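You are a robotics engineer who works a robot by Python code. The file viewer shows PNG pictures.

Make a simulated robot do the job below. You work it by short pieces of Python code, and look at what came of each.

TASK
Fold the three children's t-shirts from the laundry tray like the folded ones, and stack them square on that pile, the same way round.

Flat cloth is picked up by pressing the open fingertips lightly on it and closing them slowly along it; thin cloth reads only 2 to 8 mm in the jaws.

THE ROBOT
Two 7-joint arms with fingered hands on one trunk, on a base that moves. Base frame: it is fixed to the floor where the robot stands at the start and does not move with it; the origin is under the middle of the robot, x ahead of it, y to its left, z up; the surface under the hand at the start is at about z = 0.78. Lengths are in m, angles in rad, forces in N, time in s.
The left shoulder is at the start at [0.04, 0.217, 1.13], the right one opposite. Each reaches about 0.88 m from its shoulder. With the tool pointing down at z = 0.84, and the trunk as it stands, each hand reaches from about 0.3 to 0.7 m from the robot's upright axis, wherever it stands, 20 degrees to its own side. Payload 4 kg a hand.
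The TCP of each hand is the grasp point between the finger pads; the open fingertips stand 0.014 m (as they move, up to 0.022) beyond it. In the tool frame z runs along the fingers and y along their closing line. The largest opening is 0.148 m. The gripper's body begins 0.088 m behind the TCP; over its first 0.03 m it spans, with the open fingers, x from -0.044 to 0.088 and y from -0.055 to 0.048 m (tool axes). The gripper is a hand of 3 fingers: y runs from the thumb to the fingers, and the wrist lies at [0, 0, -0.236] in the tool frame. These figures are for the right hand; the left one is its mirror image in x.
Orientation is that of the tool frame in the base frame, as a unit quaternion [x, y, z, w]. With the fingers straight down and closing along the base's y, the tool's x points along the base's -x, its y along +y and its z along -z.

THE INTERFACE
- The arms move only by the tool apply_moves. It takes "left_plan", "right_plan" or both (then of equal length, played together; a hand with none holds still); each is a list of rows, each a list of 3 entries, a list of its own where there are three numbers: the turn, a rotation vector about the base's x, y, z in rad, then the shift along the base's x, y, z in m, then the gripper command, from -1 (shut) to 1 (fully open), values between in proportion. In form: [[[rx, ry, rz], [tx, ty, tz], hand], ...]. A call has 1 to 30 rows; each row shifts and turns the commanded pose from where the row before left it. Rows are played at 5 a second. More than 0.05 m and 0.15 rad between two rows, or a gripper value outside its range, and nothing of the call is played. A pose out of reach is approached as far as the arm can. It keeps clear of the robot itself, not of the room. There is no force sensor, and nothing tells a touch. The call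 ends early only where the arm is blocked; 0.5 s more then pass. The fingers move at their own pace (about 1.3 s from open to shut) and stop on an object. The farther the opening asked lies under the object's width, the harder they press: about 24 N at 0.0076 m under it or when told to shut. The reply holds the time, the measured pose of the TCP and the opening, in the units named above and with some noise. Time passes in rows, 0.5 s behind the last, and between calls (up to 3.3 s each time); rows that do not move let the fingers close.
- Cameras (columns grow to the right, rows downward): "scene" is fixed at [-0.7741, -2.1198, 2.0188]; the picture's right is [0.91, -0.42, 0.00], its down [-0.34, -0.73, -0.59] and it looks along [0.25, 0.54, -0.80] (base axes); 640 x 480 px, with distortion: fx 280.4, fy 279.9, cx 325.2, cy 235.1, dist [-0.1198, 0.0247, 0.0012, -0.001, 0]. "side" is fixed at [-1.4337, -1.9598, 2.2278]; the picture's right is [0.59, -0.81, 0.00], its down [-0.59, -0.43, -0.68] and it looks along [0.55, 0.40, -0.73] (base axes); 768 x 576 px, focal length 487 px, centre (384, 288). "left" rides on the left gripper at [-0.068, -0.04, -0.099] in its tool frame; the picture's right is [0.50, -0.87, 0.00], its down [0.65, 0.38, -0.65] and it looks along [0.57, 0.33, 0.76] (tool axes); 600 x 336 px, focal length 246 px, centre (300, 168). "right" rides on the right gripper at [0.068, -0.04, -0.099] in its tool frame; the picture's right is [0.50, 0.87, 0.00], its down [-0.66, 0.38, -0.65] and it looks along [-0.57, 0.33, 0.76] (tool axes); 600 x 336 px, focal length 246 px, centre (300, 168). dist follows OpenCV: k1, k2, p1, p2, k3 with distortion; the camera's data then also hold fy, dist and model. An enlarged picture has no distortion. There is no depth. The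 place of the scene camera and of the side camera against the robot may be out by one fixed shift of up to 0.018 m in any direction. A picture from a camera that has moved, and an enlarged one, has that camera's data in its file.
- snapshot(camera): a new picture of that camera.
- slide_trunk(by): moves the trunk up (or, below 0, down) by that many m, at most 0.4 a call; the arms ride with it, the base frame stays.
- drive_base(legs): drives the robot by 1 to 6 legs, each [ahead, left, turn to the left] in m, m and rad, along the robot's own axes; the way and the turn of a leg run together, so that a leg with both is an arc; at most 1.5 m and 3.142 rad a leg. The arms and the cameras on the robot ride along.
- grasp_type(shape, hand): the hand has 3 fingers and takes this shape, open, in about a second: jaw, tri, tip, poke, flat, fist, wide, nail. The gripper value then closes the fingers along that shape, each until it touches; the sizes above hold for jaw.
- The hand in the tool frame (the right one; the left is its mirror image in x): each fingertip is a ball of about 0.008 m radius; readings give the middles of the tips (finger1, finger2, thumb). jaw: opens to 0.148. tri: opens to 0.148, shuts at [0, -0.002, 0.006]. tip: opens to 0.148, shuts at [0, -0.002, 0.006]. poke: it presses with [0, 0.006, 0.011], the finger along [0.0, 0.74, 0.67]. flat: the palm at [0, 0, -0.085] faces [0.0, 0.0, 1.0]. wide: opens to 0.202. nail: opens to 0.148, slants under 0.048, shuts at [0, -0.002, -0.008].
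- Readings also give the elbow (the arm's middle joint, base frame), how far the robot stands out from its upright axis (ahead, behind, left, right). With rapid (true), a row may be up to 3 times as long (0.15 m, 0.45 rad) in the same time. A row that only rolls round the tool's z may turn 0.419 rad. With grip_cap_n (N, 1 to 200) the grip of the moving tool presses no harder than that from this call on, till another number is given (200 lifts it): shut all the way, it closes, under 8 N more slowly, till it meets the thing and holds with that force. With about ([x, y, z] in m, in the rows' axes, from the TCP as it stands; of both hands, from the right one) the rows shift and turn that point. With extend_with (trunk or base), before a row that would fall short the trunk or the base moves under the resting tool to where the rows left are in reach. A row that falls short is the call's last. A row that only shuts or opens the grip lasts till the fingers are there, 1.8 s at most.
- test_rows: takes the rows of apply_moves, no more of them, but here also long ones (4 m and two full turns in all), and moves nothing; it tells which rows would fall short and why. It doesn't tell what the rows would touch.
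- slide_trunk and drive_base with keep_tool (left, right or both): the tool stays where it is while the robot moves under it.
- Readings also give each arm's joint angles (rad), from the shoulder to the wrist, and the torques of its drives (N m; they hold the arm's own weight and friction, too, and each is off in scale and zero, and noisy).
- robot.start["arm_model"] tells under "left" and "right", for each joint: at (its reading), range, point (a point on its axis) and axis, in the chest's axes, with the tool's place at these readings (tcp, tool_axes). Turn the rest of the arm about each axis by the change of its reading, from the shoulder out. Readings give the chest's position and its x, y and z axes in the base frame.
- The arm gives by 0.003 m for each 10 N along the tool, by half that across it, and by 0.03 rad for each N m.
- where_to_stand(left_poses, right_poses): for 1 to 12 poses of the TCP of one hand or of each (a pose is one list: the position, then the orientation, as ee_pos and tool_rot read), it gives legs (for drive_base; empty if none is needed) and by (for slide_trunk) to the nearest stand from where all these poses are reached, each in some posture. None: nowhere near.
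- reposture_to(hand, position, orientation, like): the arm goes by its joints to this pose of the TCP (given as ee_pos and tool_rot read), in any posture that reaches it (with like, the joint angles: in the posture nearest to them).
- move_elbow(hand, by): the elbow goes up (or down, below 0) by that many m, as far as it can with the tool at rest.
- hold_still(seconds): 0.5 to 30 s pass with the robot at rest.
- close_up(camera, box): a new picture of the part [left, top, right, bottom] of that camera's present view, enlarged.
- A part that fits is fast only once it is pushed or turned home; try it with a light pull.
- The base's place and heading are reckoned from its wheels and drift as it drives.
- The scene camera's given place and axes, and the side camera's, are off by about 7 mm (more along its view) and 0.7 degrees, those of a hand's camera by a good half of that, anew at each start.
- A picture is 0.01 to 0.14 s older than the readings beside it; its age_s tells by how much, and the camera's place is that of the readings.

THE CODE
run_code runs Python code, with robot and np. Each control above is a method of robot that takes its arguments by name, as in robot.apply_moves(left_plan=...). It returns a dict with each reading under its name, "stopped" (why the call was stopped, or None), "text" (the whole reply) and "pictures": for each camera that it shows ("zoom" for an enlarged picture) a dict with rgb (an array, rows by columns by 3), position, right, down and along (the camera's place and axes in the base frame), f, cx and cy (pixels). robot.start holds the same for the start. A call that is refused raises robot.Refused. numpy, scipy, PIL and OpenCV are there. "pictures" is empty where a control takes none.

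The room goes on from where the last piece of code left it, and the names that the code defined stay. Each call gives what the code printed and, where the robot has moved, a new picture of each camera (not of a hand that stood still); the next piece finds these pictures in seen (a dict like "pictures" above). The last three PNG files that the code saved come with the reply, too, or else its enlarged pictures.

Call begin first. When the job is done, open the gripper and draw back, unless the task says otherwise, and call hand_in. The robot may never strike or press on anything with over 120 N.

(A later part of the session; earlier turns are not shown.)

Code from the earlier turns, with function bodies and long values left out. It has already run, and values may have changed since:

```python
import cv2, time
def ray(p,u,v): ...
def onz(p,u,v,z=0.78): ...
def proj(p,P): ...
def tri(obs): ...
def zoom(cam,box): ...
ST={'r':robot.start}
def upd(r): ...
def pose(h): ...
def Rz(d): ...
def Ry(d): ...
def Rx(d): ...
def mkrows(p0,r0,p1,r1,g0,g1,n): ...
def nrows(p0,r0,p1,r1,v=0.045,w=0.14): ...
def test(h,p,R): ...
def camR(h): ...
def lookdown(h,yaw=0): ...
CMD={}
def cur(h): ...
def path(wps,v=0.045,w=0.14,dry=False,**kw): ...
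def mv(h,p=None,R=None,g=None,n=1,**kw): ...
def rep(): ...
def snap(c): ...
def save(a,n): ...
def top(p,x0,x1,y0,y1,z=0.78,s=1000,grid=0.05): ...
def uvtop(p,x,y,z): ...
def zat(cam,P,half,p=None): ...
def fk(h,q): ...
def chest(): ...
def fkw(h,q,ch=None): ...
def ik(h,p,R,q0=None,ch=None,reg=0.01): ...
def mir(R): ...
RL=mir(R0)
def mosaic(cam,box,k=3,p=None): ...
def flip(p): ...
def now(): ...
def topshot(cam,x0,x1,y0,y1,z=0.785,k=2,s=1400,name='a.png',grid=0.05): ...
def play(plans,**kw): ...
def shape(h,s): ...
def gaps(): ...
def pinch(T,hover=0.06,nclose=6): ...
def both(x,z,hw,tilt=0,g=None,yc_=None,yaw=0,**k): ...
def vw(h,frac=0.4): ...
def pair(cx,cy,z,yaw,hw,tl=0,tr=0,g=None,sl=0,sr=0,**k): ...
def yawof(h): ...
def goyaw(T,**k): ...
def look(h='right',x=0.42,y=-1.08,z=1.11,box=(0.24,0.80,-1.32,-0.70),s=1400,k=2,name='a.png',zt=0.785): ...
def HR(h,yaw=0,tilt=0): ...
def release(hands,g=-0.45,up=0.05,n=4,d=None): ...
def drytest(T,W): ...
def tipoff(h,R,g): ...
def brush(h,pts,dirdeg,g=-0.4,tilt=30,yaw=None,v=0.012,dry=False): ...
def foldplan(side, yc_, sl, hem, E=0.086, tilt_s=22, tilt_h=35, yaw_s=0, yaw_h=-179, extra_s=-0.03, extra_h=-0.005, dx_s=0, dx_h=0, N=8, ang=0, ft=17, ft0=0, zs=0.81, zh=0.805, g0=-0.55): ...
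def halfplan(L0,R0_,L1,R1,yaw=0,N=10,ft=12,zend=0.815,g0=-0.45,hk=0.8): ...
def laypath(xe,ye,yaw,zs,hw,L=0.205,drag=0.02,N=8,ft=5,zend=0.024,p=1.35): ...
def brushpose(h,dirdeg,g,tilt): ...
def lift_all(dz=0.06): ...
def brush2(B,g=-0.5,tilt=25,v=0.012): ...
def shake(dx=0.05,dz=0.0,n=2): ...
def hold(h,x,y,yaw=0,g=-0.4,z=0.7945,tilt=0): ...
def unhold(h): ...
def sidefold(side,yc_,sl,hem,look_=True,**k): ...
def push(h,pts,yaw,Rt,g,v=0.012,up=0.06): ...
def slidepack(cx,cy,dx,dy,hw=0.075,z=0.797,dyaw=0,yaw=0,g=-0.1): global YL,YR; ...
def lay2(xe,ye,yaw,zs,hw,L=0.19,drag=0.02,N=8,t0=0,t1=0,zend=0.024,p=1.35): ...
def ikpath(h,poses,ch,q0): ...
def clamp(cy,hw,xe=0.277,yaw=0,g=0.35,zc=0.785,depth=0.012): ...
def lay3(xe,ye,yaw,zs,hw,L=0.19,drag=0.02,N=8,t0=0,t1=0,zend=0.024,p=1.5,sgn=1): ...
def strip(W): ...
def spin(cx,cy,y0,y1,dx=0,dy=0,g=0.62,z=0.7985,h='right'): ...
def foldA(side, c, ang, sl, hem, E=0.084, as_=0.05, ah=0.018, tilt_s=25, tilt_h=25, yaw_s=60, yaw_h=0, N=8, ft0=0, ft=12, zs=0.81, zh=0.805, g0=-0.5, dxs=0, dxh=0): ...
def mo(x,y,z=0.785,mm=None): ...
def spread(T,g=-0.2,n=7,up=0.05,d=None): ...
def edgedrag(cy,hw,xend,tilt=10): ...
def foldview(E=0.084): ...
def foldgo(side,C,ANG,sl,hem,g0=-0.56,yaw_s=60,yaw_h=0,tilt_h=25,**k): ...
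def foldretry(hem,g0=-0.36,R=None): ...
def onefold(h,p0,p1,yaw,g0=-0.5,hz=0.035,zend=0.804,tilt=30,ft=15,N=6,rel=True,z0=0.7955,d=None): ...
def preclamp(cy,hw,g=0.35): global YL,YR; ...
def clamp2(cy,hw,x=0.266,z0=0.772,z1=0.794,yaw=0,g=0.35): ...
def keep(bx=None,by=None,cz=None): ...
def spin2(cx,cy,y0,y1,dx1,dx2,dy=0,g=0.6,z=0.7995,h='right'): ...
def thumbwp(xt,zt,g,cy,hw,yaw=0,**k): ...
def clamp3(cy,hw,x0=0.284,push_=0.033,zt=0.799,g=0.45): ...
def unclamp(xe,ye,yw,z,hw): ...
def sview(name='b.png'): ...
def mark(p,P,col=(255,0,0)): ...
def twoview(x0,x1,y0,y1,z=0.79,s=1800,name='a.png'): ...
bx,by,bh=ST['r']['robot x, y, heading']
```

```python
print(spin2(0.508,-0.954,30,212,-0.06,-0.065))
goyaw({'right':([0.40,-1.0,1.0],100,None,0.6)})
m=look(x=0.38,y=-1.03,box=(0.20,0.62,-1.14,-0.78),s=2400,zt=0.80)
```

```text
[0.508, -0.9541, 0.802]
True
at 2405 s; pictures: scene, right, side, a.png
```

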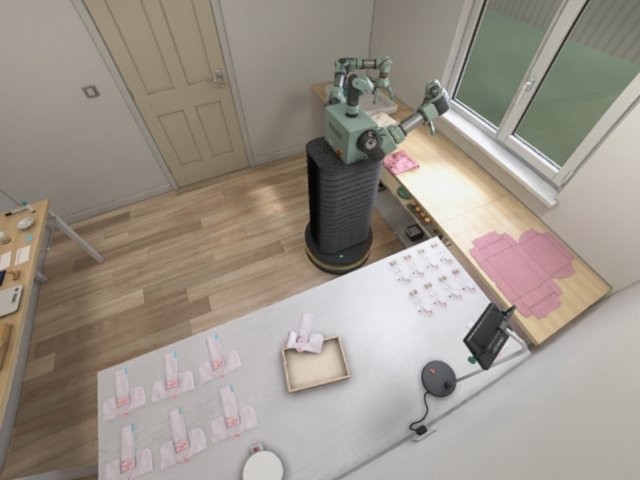

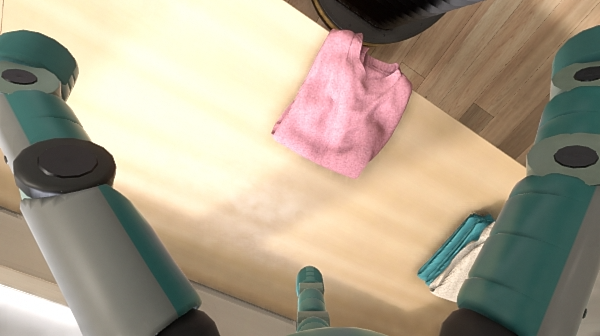

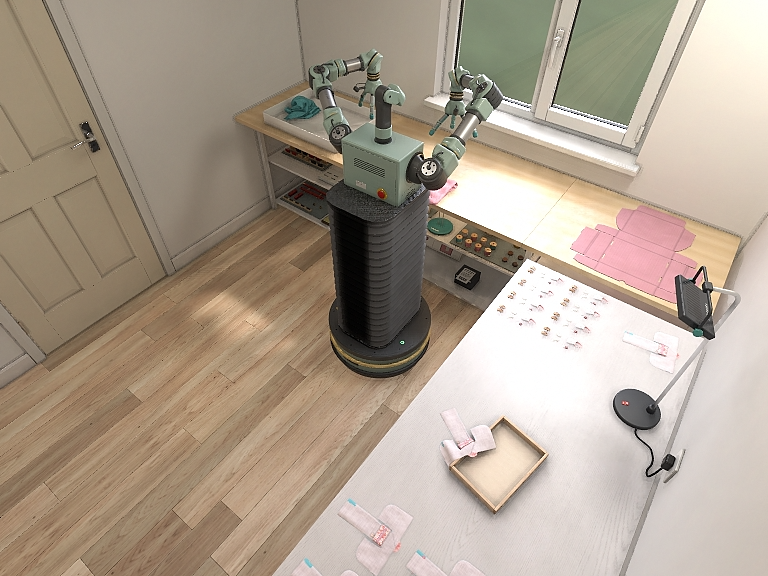

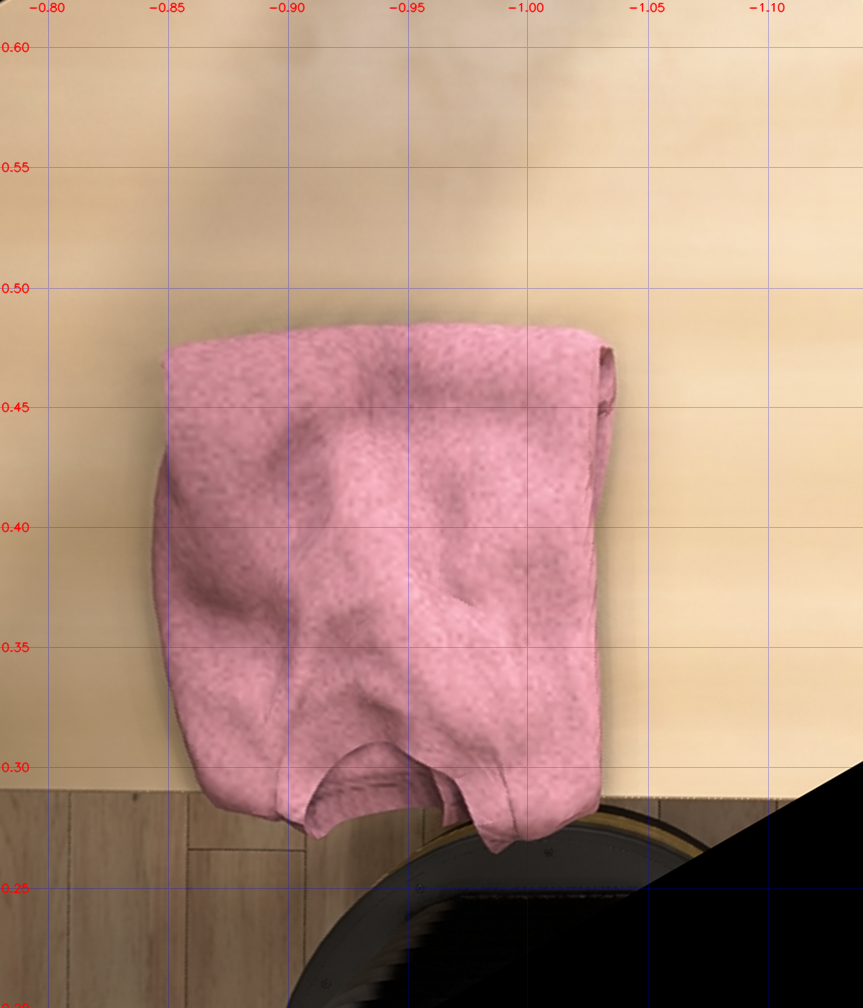

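```python
shape('right','jaw')
cx,cy=0.385,-0.942
goyaw({'right':([cx,cy,0.88],90,None,0.6)})
path([{'right':([cx,cy,0.83],None,None),'v':0.03},{'right':([cx,cy,0.7995],None,None),'v':0.012},{'right':([cx-0.028,cy,0.7995],None,None),'v':0.01},{'right':([cx-0.028,cy,0.87],None,None),'v':0.025}])
path([{'right':([0.40,-1.08,1.04],None,None)}])
print(preclamp(cy,0.066))
print(ST['r']['robot x, y, heading'],ST['r']['left_ee_pos'],ST['r']['right_ee_pos'])
a=snap('right'); b=snap('left')
P=[[0.283,cy+d,0.781] for d in (-0.088,-0.062,0,0.062,0.088)]
save(cv2.resize(np.vstack([mark(a,P),mark(b,P)]),None,fx=1.6,fy=1.6),'a.png')
```

```text
True
[-0.3355, -0.9463, 0.007] [0.1703, -0.8758, 0.7892] [0.1705, -1.0078, 0.7906]
at 2423 s; pictures: scene, right, left, side, a.png
```

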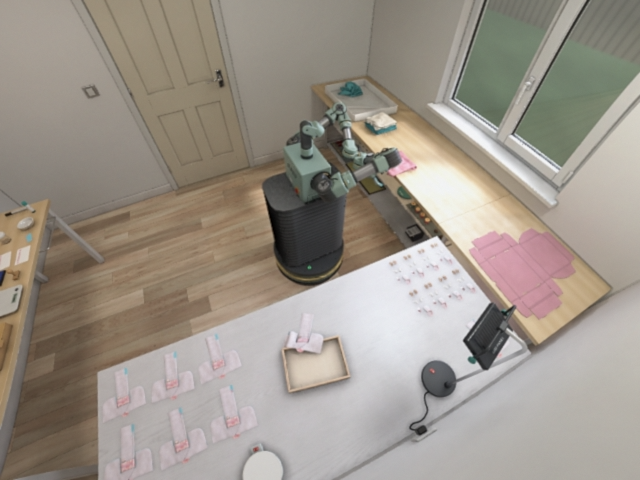

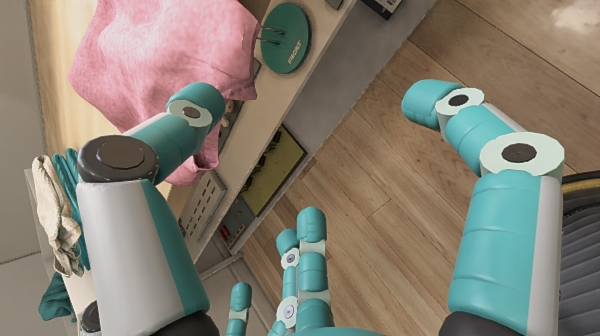

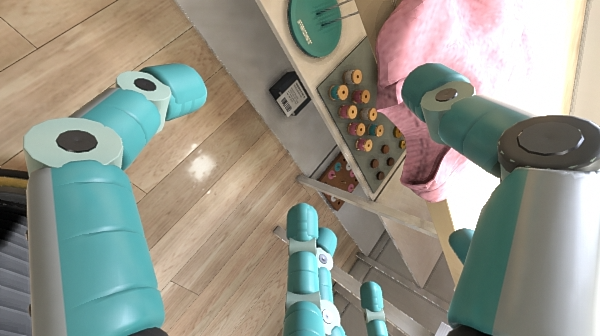

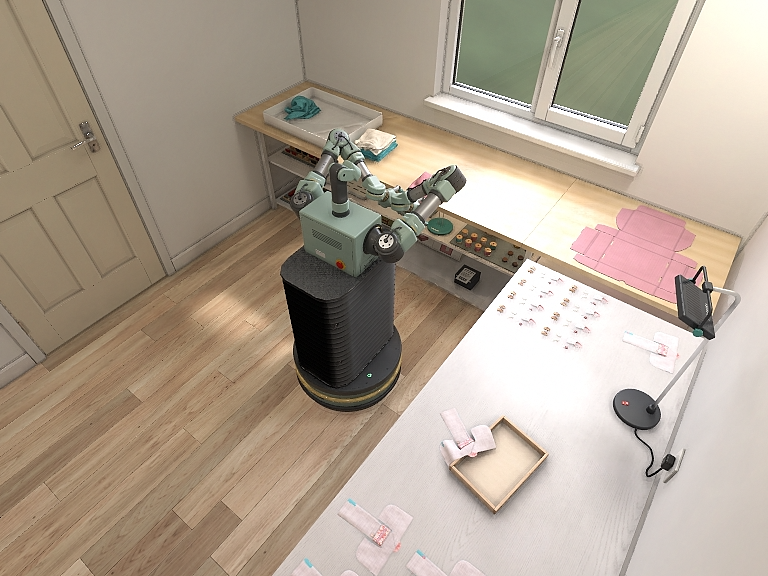

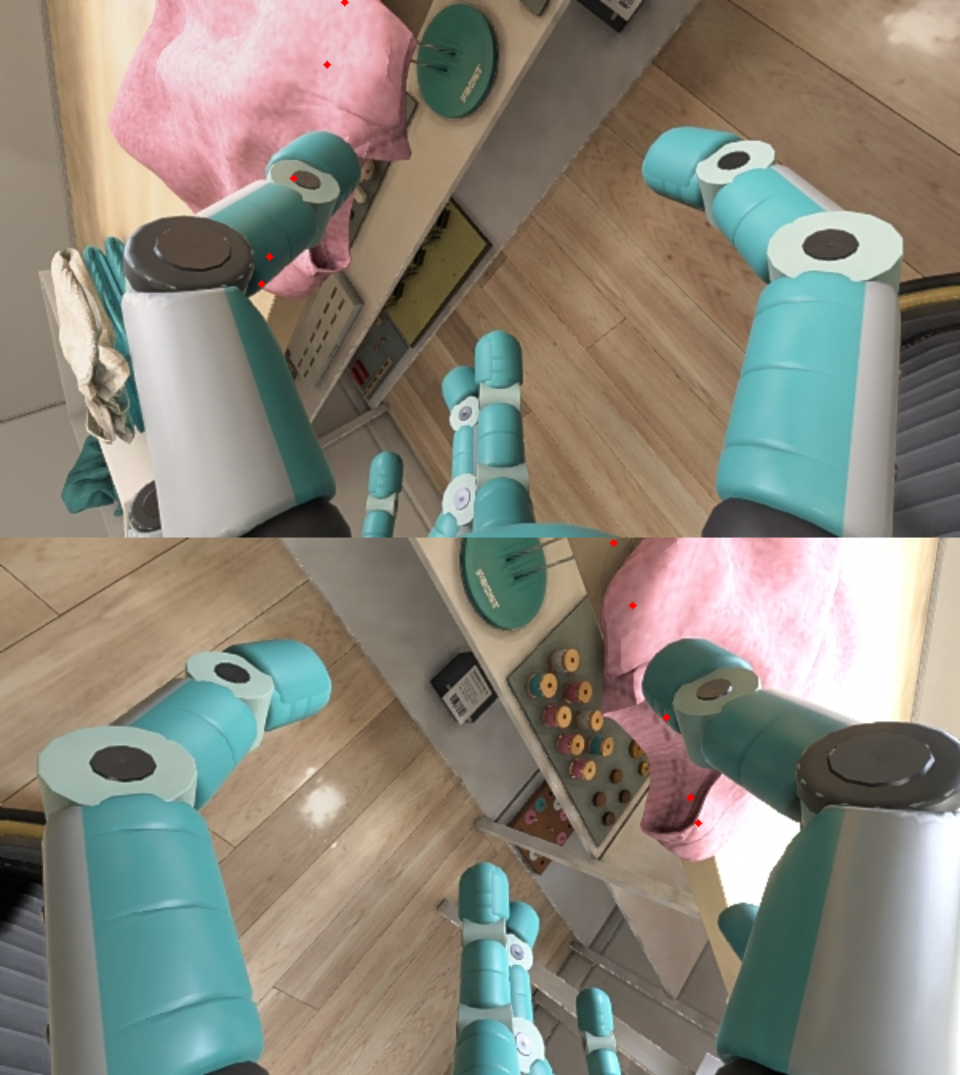

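```python
upd(robot.slide_trunk(by=-0.115)); CMD.clear()
path([pair(0.17,cy,0.675,0,0.075,45,45,g=0.6)])
a=snap('right'); b=snap('left'); print(a['position'],b['position'])
def front(p,x,y0,y1,z0,z1,s=4000):
    W=int((y1-y0)*s);H=int((z1-z0)*s)
    Y,Z=np.meshgrid(y1-(np.arange(W)+.5)/s,z1-(np.arange(H)+.5)/s)
    P=np.stack([np.full_like(Y,x),Y,Z],-1); uv=proj(p,P).astype(np.float32)
    return cv2.remap(np.ascontiguousarray(p['rgb']),uv[...,0]-0.5,uv[...,1]-0.5,cv2.INTER_CUBIC)
save(np.vstack([front(p,0.275,cy-0.14,cy+0.14,0.73,0.84) for p in (a,b)]),'a.png')
```

```text
[ 0.1271 -1.0835  0.7746] [ 0.1271 -0.7997  0.7716]
at 2426 s; pictures: scene, right, left, side, a.png
```

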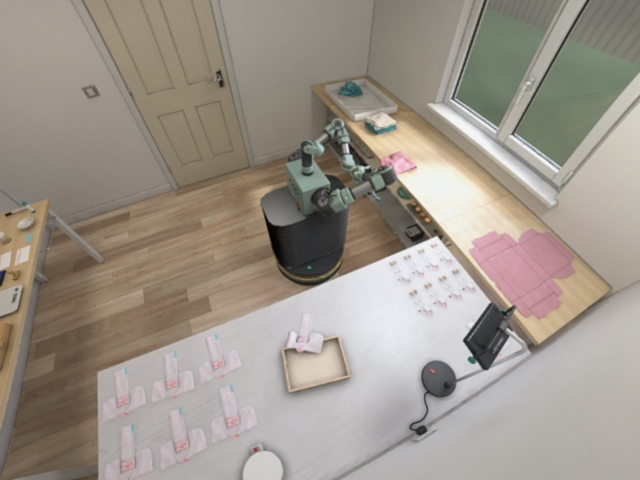

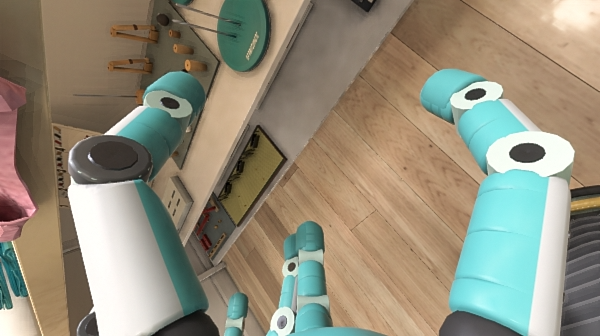

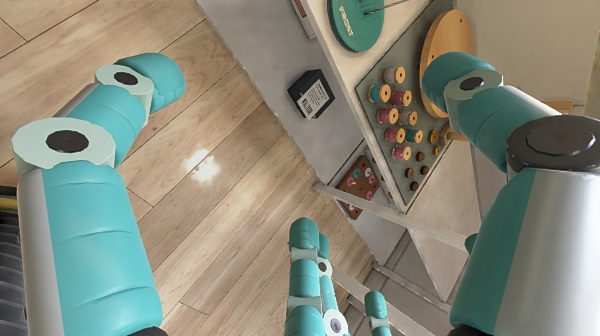

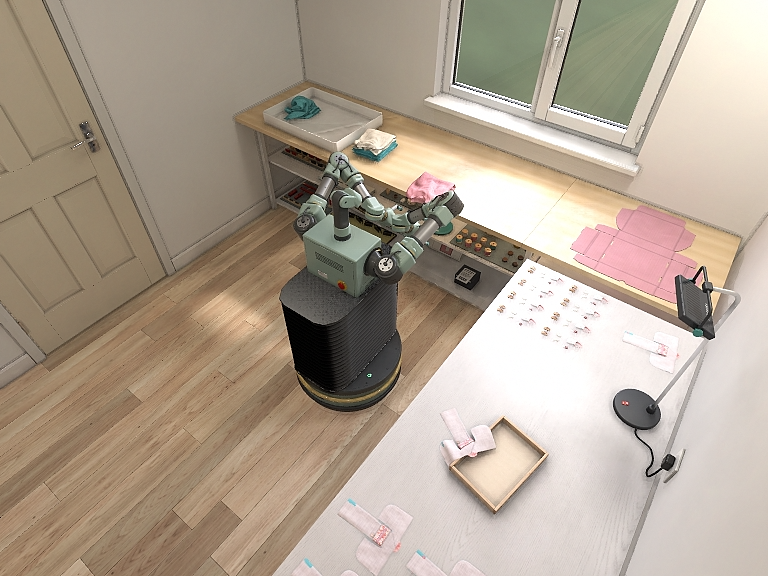

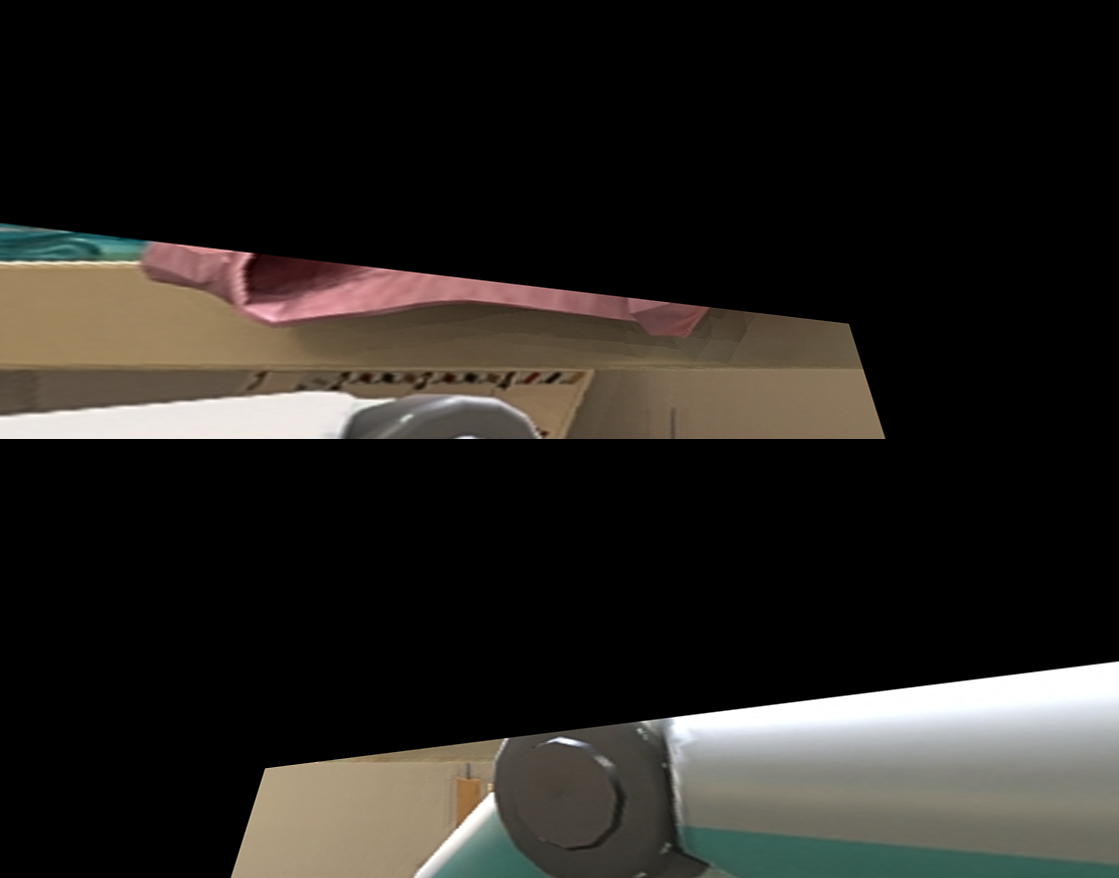

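```python
path([pair(0.165,cy,0.675,0,0.070,45,45,g=0.45)])
upd(robot.slide_trunk(by=float(0.985-ST['r']['chest position'][2]))); CMD.clear()
hw=0.064
a=clamp3(cy,hw,x0=0.298,push_=0.019,zt=0.799)
b=np.vstack([snap('right')['rgb'],snap('left')['rgb']])
save(np.hstack([a,b]),'a.png')
```

```text
clamp (0.0106, 0.0213) [0.2647, -0.8788, 0.7976] [0.2643, -1.0062, 0.7979]
at 2435 s; pictures: scene, right, left, side, a.png
```

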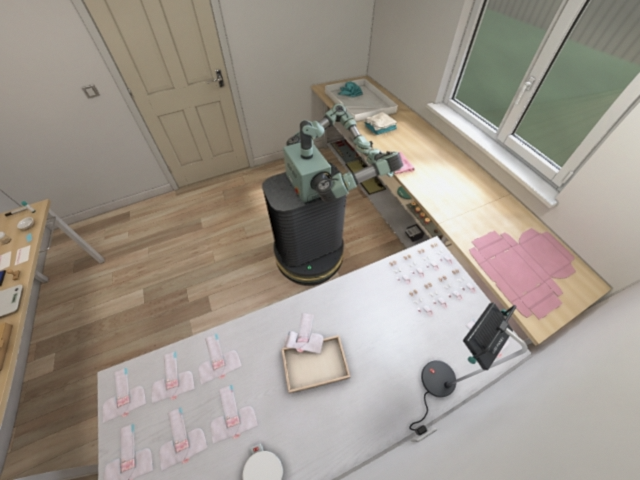

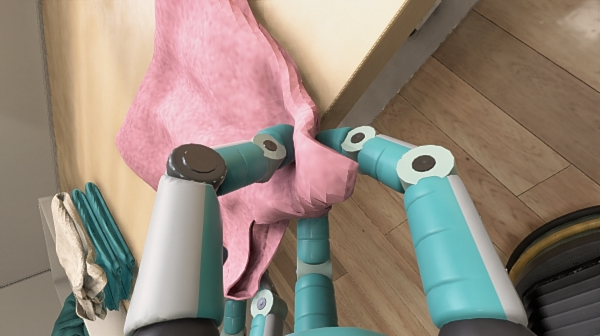

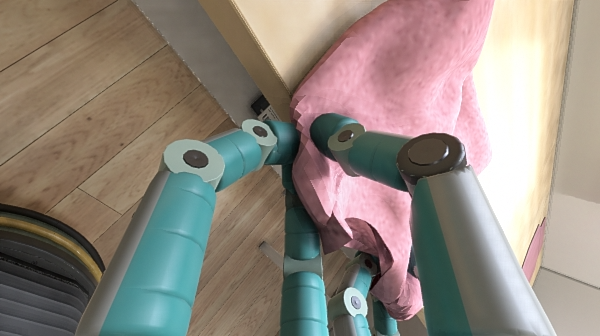

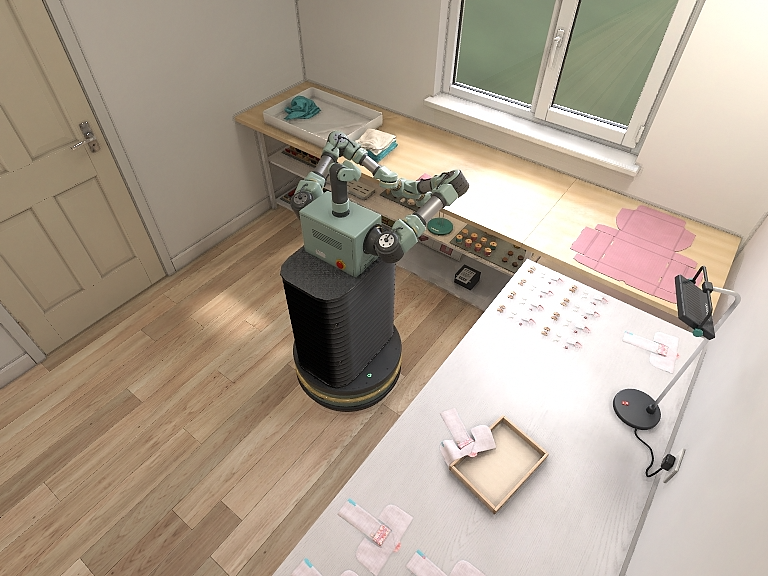

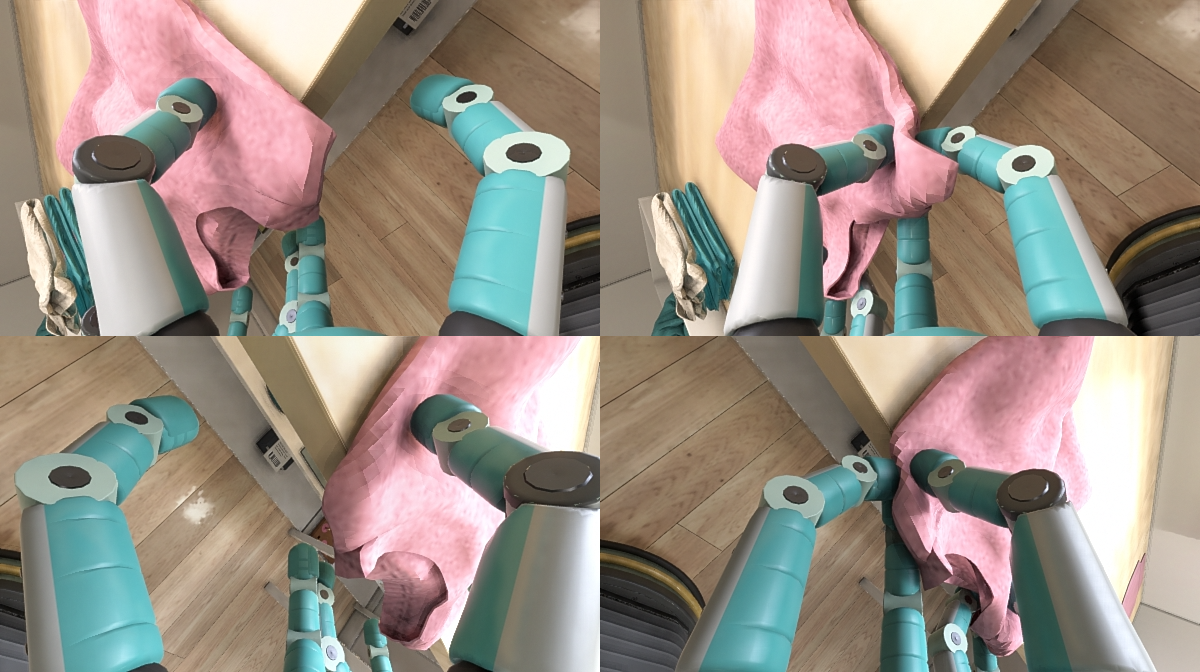

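```python
a,b=twoview(0.22,0.52,cy-0.15,cy+0.15,z=0.805,name='a.png')
path([pair(0.262,cy,0.81,0,hw,45,45,v=0.012),pair(0.278,cy,0.87,0,hw,42,42,v=0.02),pair(0.315,cy,0.94,0,hw,38,38,v=0.025)]); print(gaps())
save(zoom('side',[385,140,465,220]),'b.png'); save(zoom('scene',[360,130,440,190]),'c.png')
```

```text
(0.0107, 0.0174)
at 2439 s; pictures: scene, right, left, side, a.png, b.png, c.png
```

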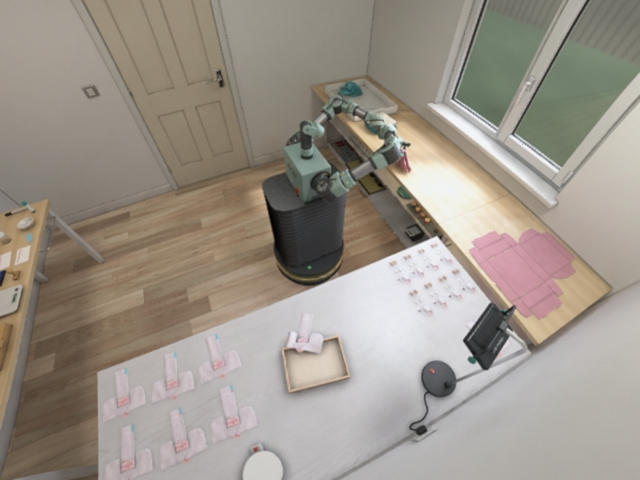

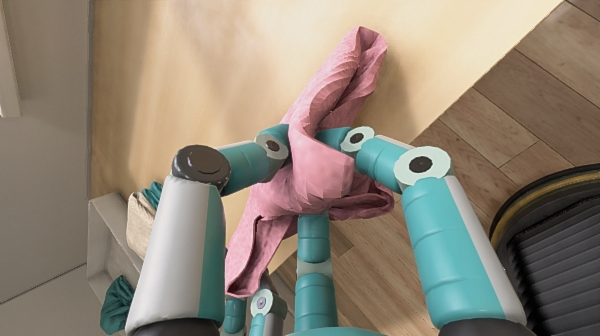

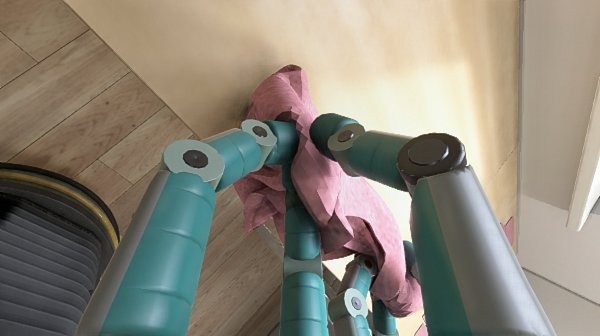

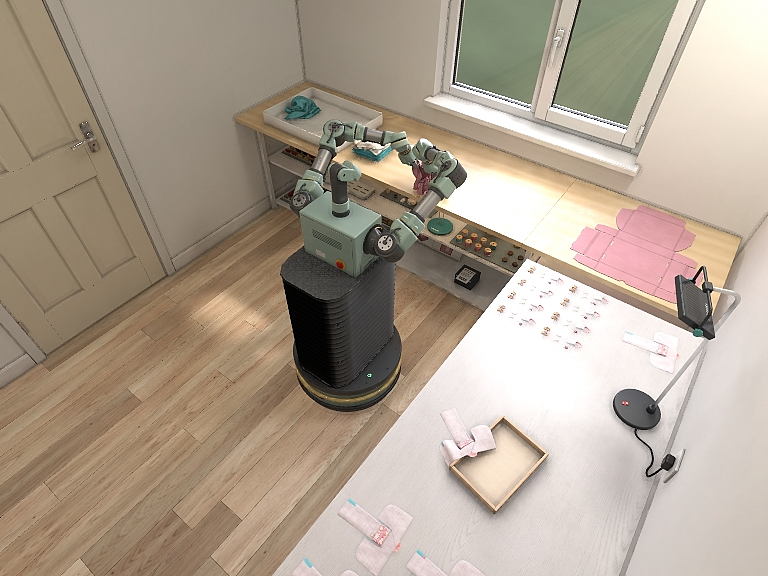

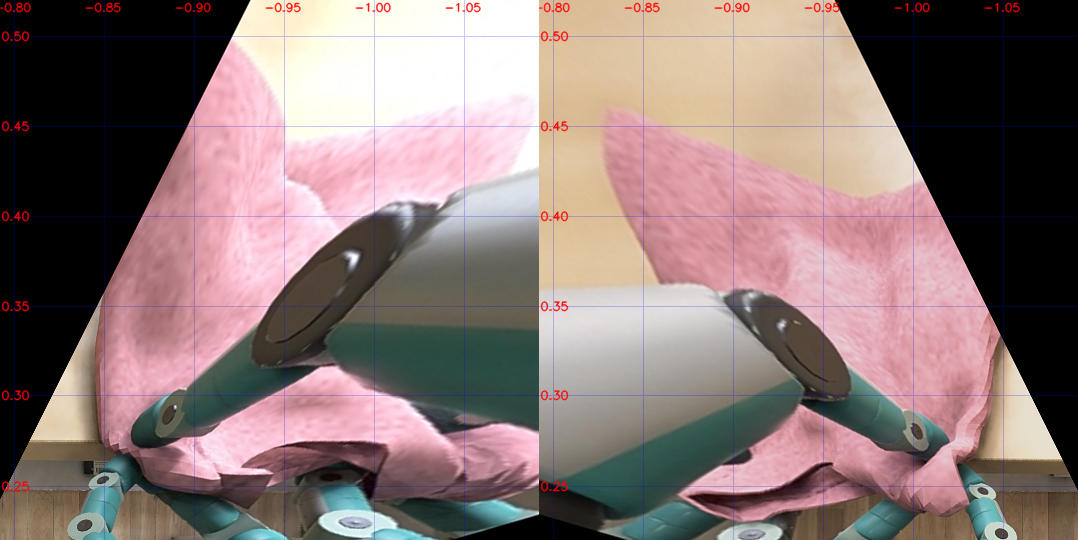

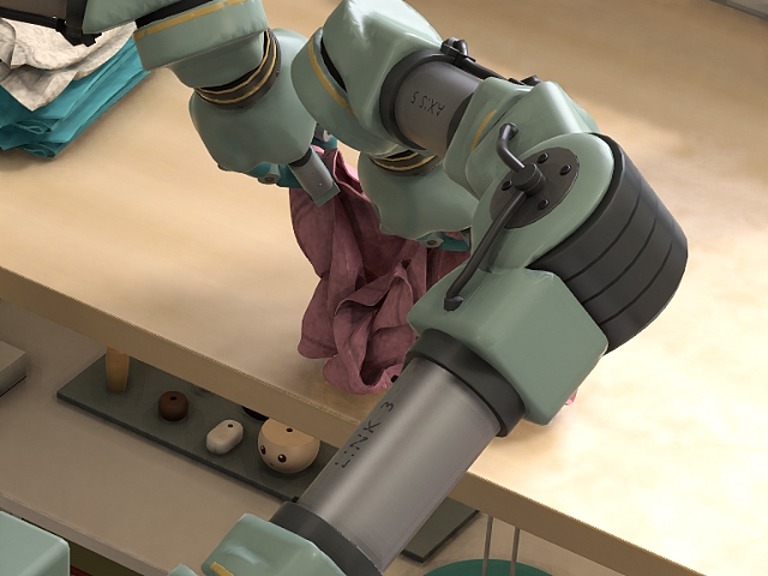

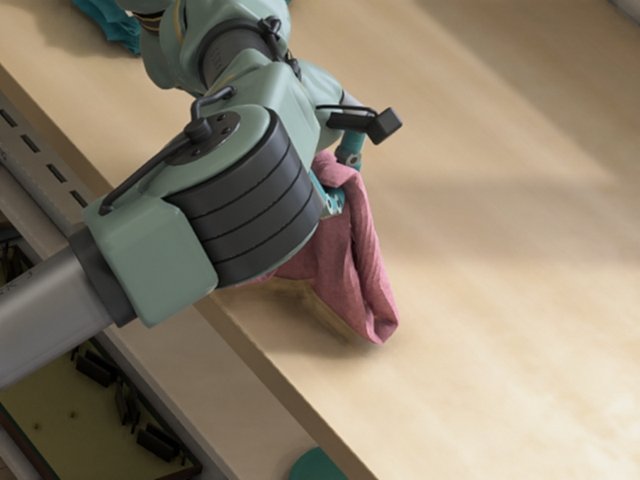

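```python
a,b=twoview(0.20,0.50,cy-0.15,cy+0.15,z=0.785,name='a.png')
save(zoom('left',[200,50,400,250])['rgb'],'b.png'); save(zoom('side',[405,160,450,205])['rgb'],'c.png')
```

```text
at 2439 s; pictures: a.png, b.png, c.png
```

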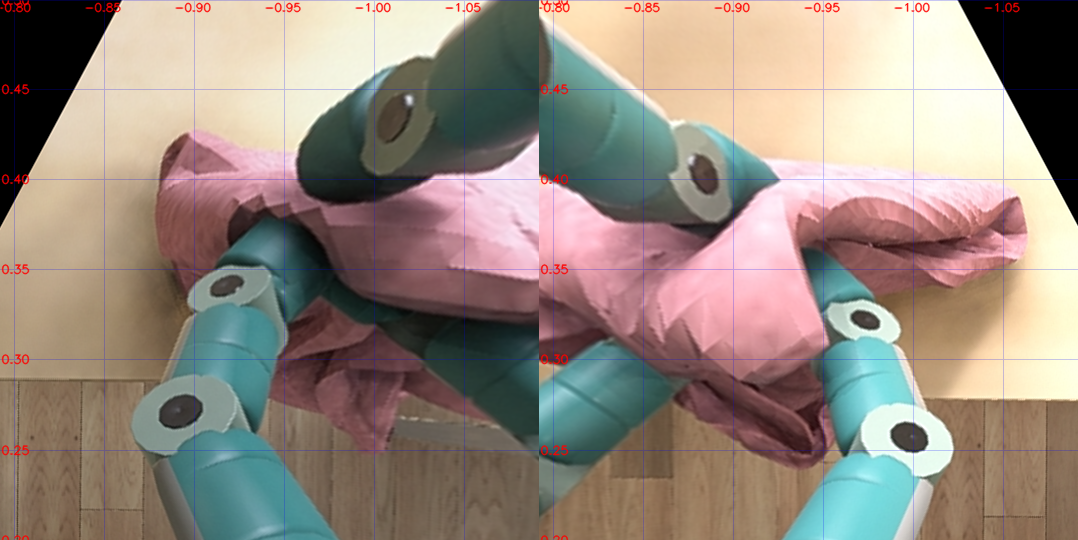

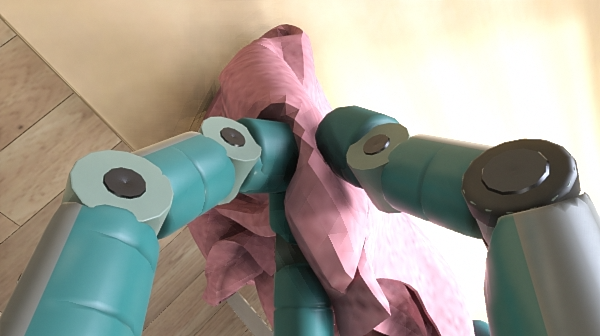

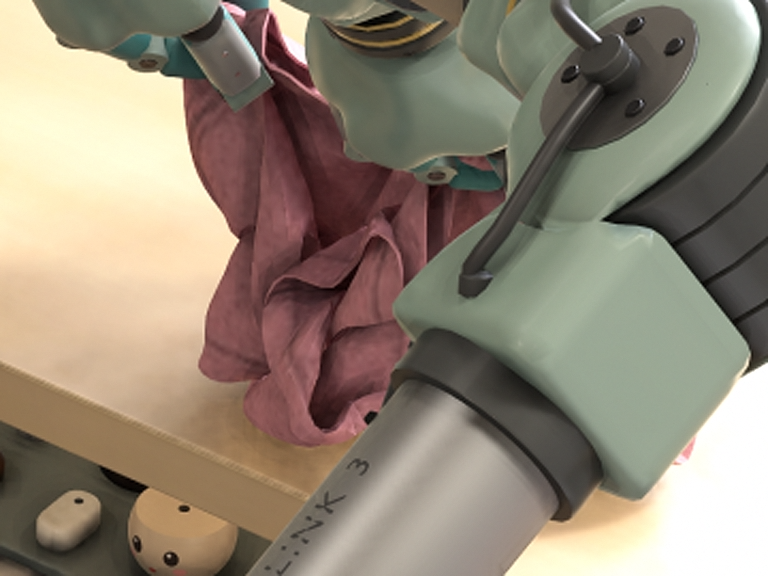

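```python
path([pair(0.325,cy,0.925,0,hw,39,39,v=0.015),pair(0.29,cy,0.89,0,hw,42,42,v=0.015),pair(0.26,cy,0.855,0,hw,44,44,v=0.015),pair(0.238,cy,0.822,0,hw,45,45,v=0.015)]); print(gaps())
a,b=twoview(0.18,0.48,cy-0.15,cy+0.15,z=0.79,name='a.png')
save(zoom('side',[385,150,465,230]),'b.png'); save(zoom('scene',[360,130,440,190]),'c.png')
```

```text
(0.0107, 0.0174)
at 2442 s; pictures: scene, right, left, side, a.png, b.png, c.png
```

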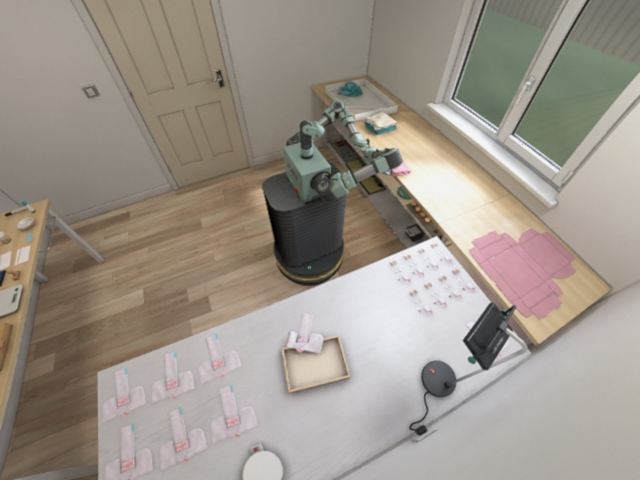

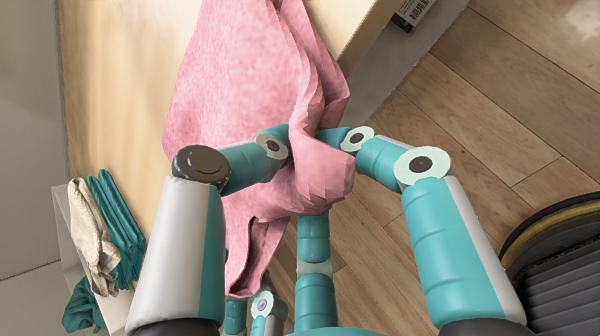

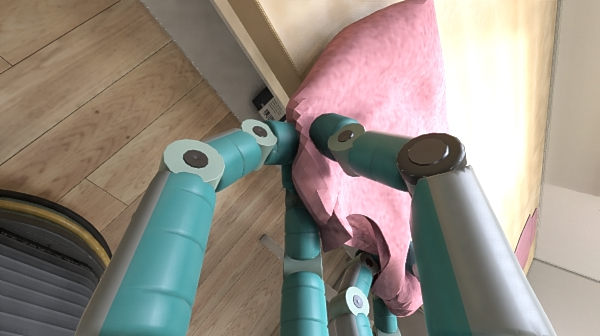

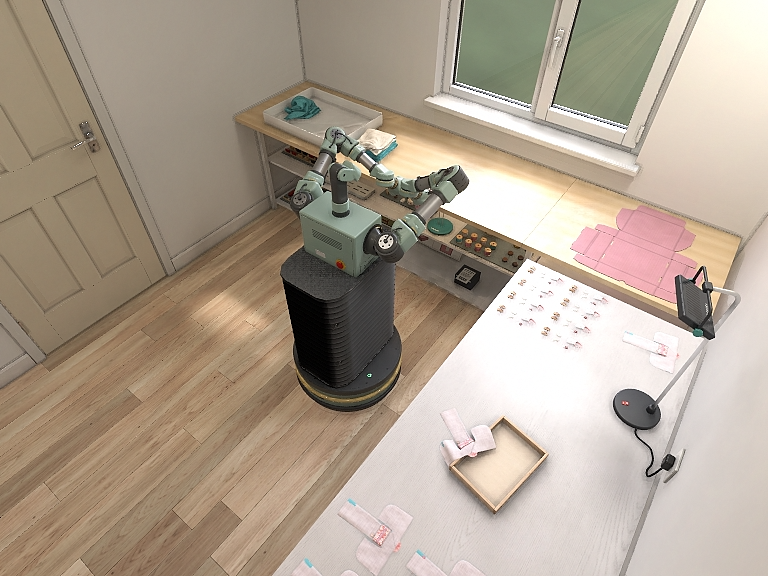

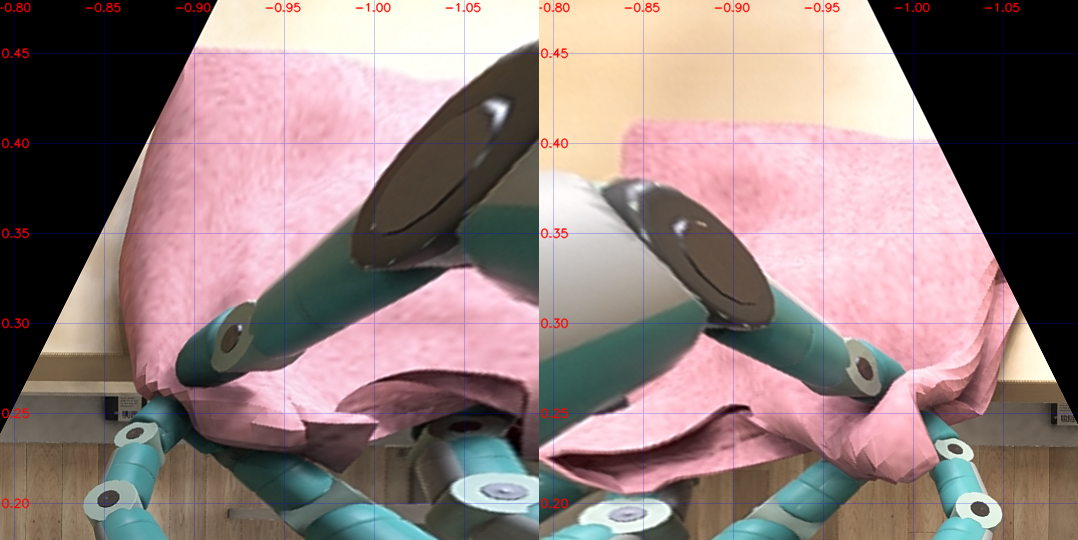

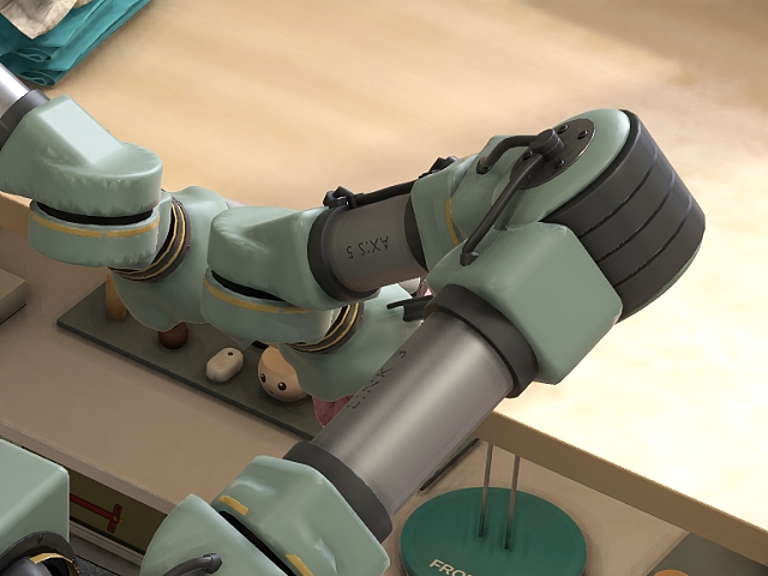

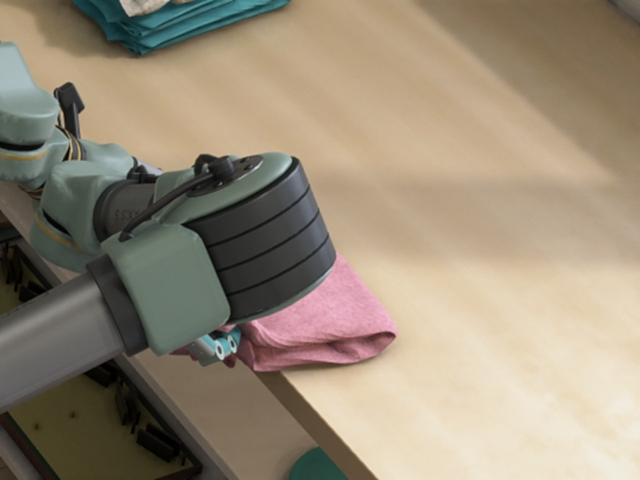

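```python
Lp=lambda x,y,z,t=45,g=None,yaw=0:(np.array([x,y,z]),Ry(-t)*Rz(yaw-90)*RL,g)
yl=cy+hw
path([{'left':Lp(0.238,yl,0.818,g=-0.45),'n':4},{'left':Lp(0.238,yl,0.818),'n':1},{'left':Lp(0.17,yl+0.01,0.822),'v':0.014},{'left':Lp(0.14,yl+0.05,0.80,g=0.6),'v':0.03}])
path([{'left':Lp(0.13,yl+0.06,0.74,t=55,g=1),'v':0.03}])
save(zoom('side',[385,150,465,230]),'b.png'); save(zoom('left',[330,30,600,230])['rgb'],'a.png')
```

```text
!! ['left hand out of reach, approached as far as the arm can: row 1 (row 1: joint 5 at its end (1 is at the shoulder); short by 0.016 m and 0.052 rad)']
at 2446 s; pictures: scene, left, side, b.png, a.png
```

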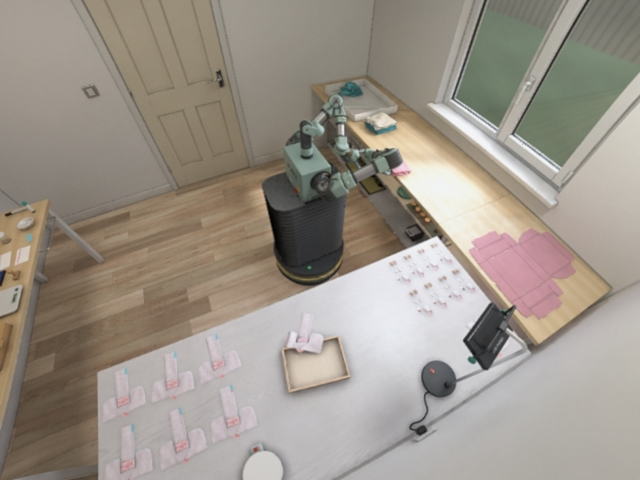

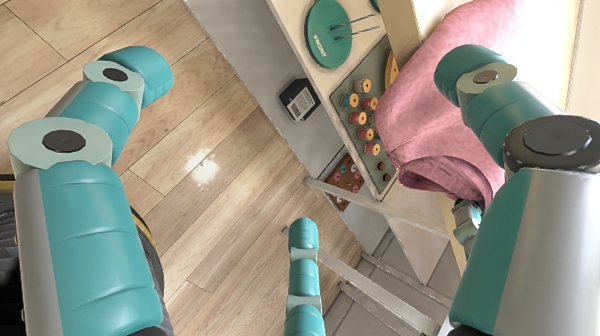

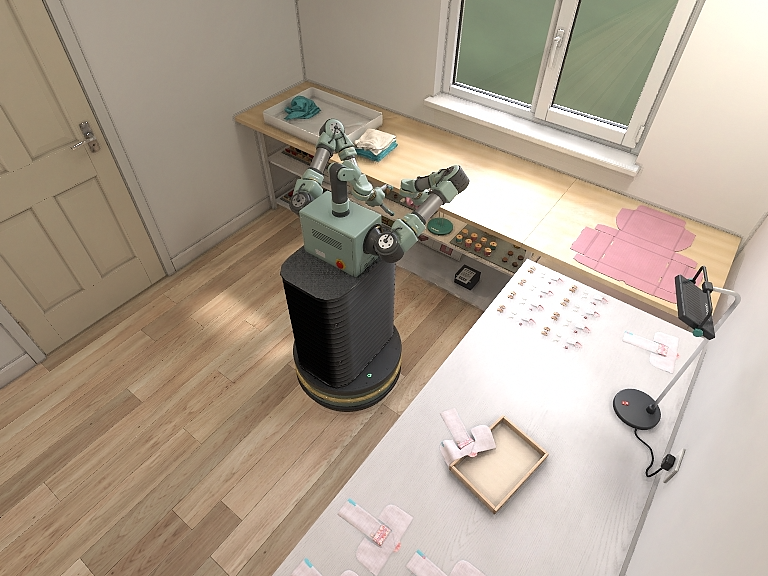

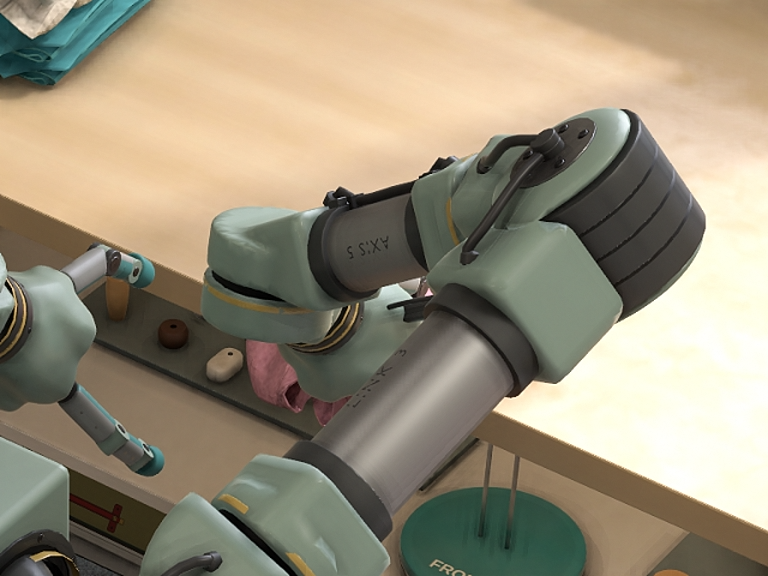

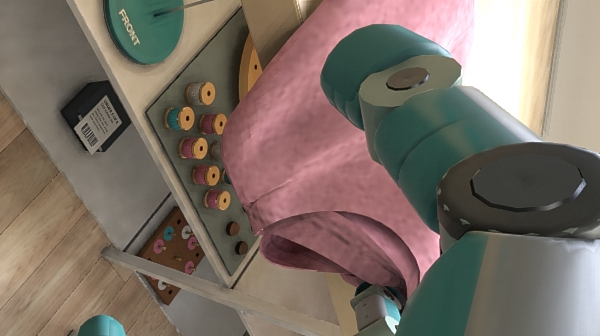

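```python
print(ST['r']['left_ee_pos'],ST['r']['left_joint angles'],ST['r']['right_joint angles'],ST['r']['chest position'])
upd(robot.slide_trunk(by=-0.08,keep_tool='right')); CMD.clear()
print(ST['r']['left_ee_pos'],ST['r']['right_ee_pos'],ST['r']['chest position'],gaps())
save(zoom('left',[330,30,600,260])['rgb'],'a.png')
```

```text
[0.1382, -0.8253, 0.7958] [2.112, 0.33, -2.339, 2.468, -2.875, 1.546, 1.902] [2.072, 0.281, -2.206, 2.046, -2.576, 1.319, 1.649] [-0.3334, -0.9443, 0.9887]
[0.138, -0.8259, 0.7156] [0.2387, -1.0069, 0.8224] [-0.3327, -0.944, 0.907] (0.1275, 0.0174)
at 2448 s; pictures: scene, left, side, a.png
```

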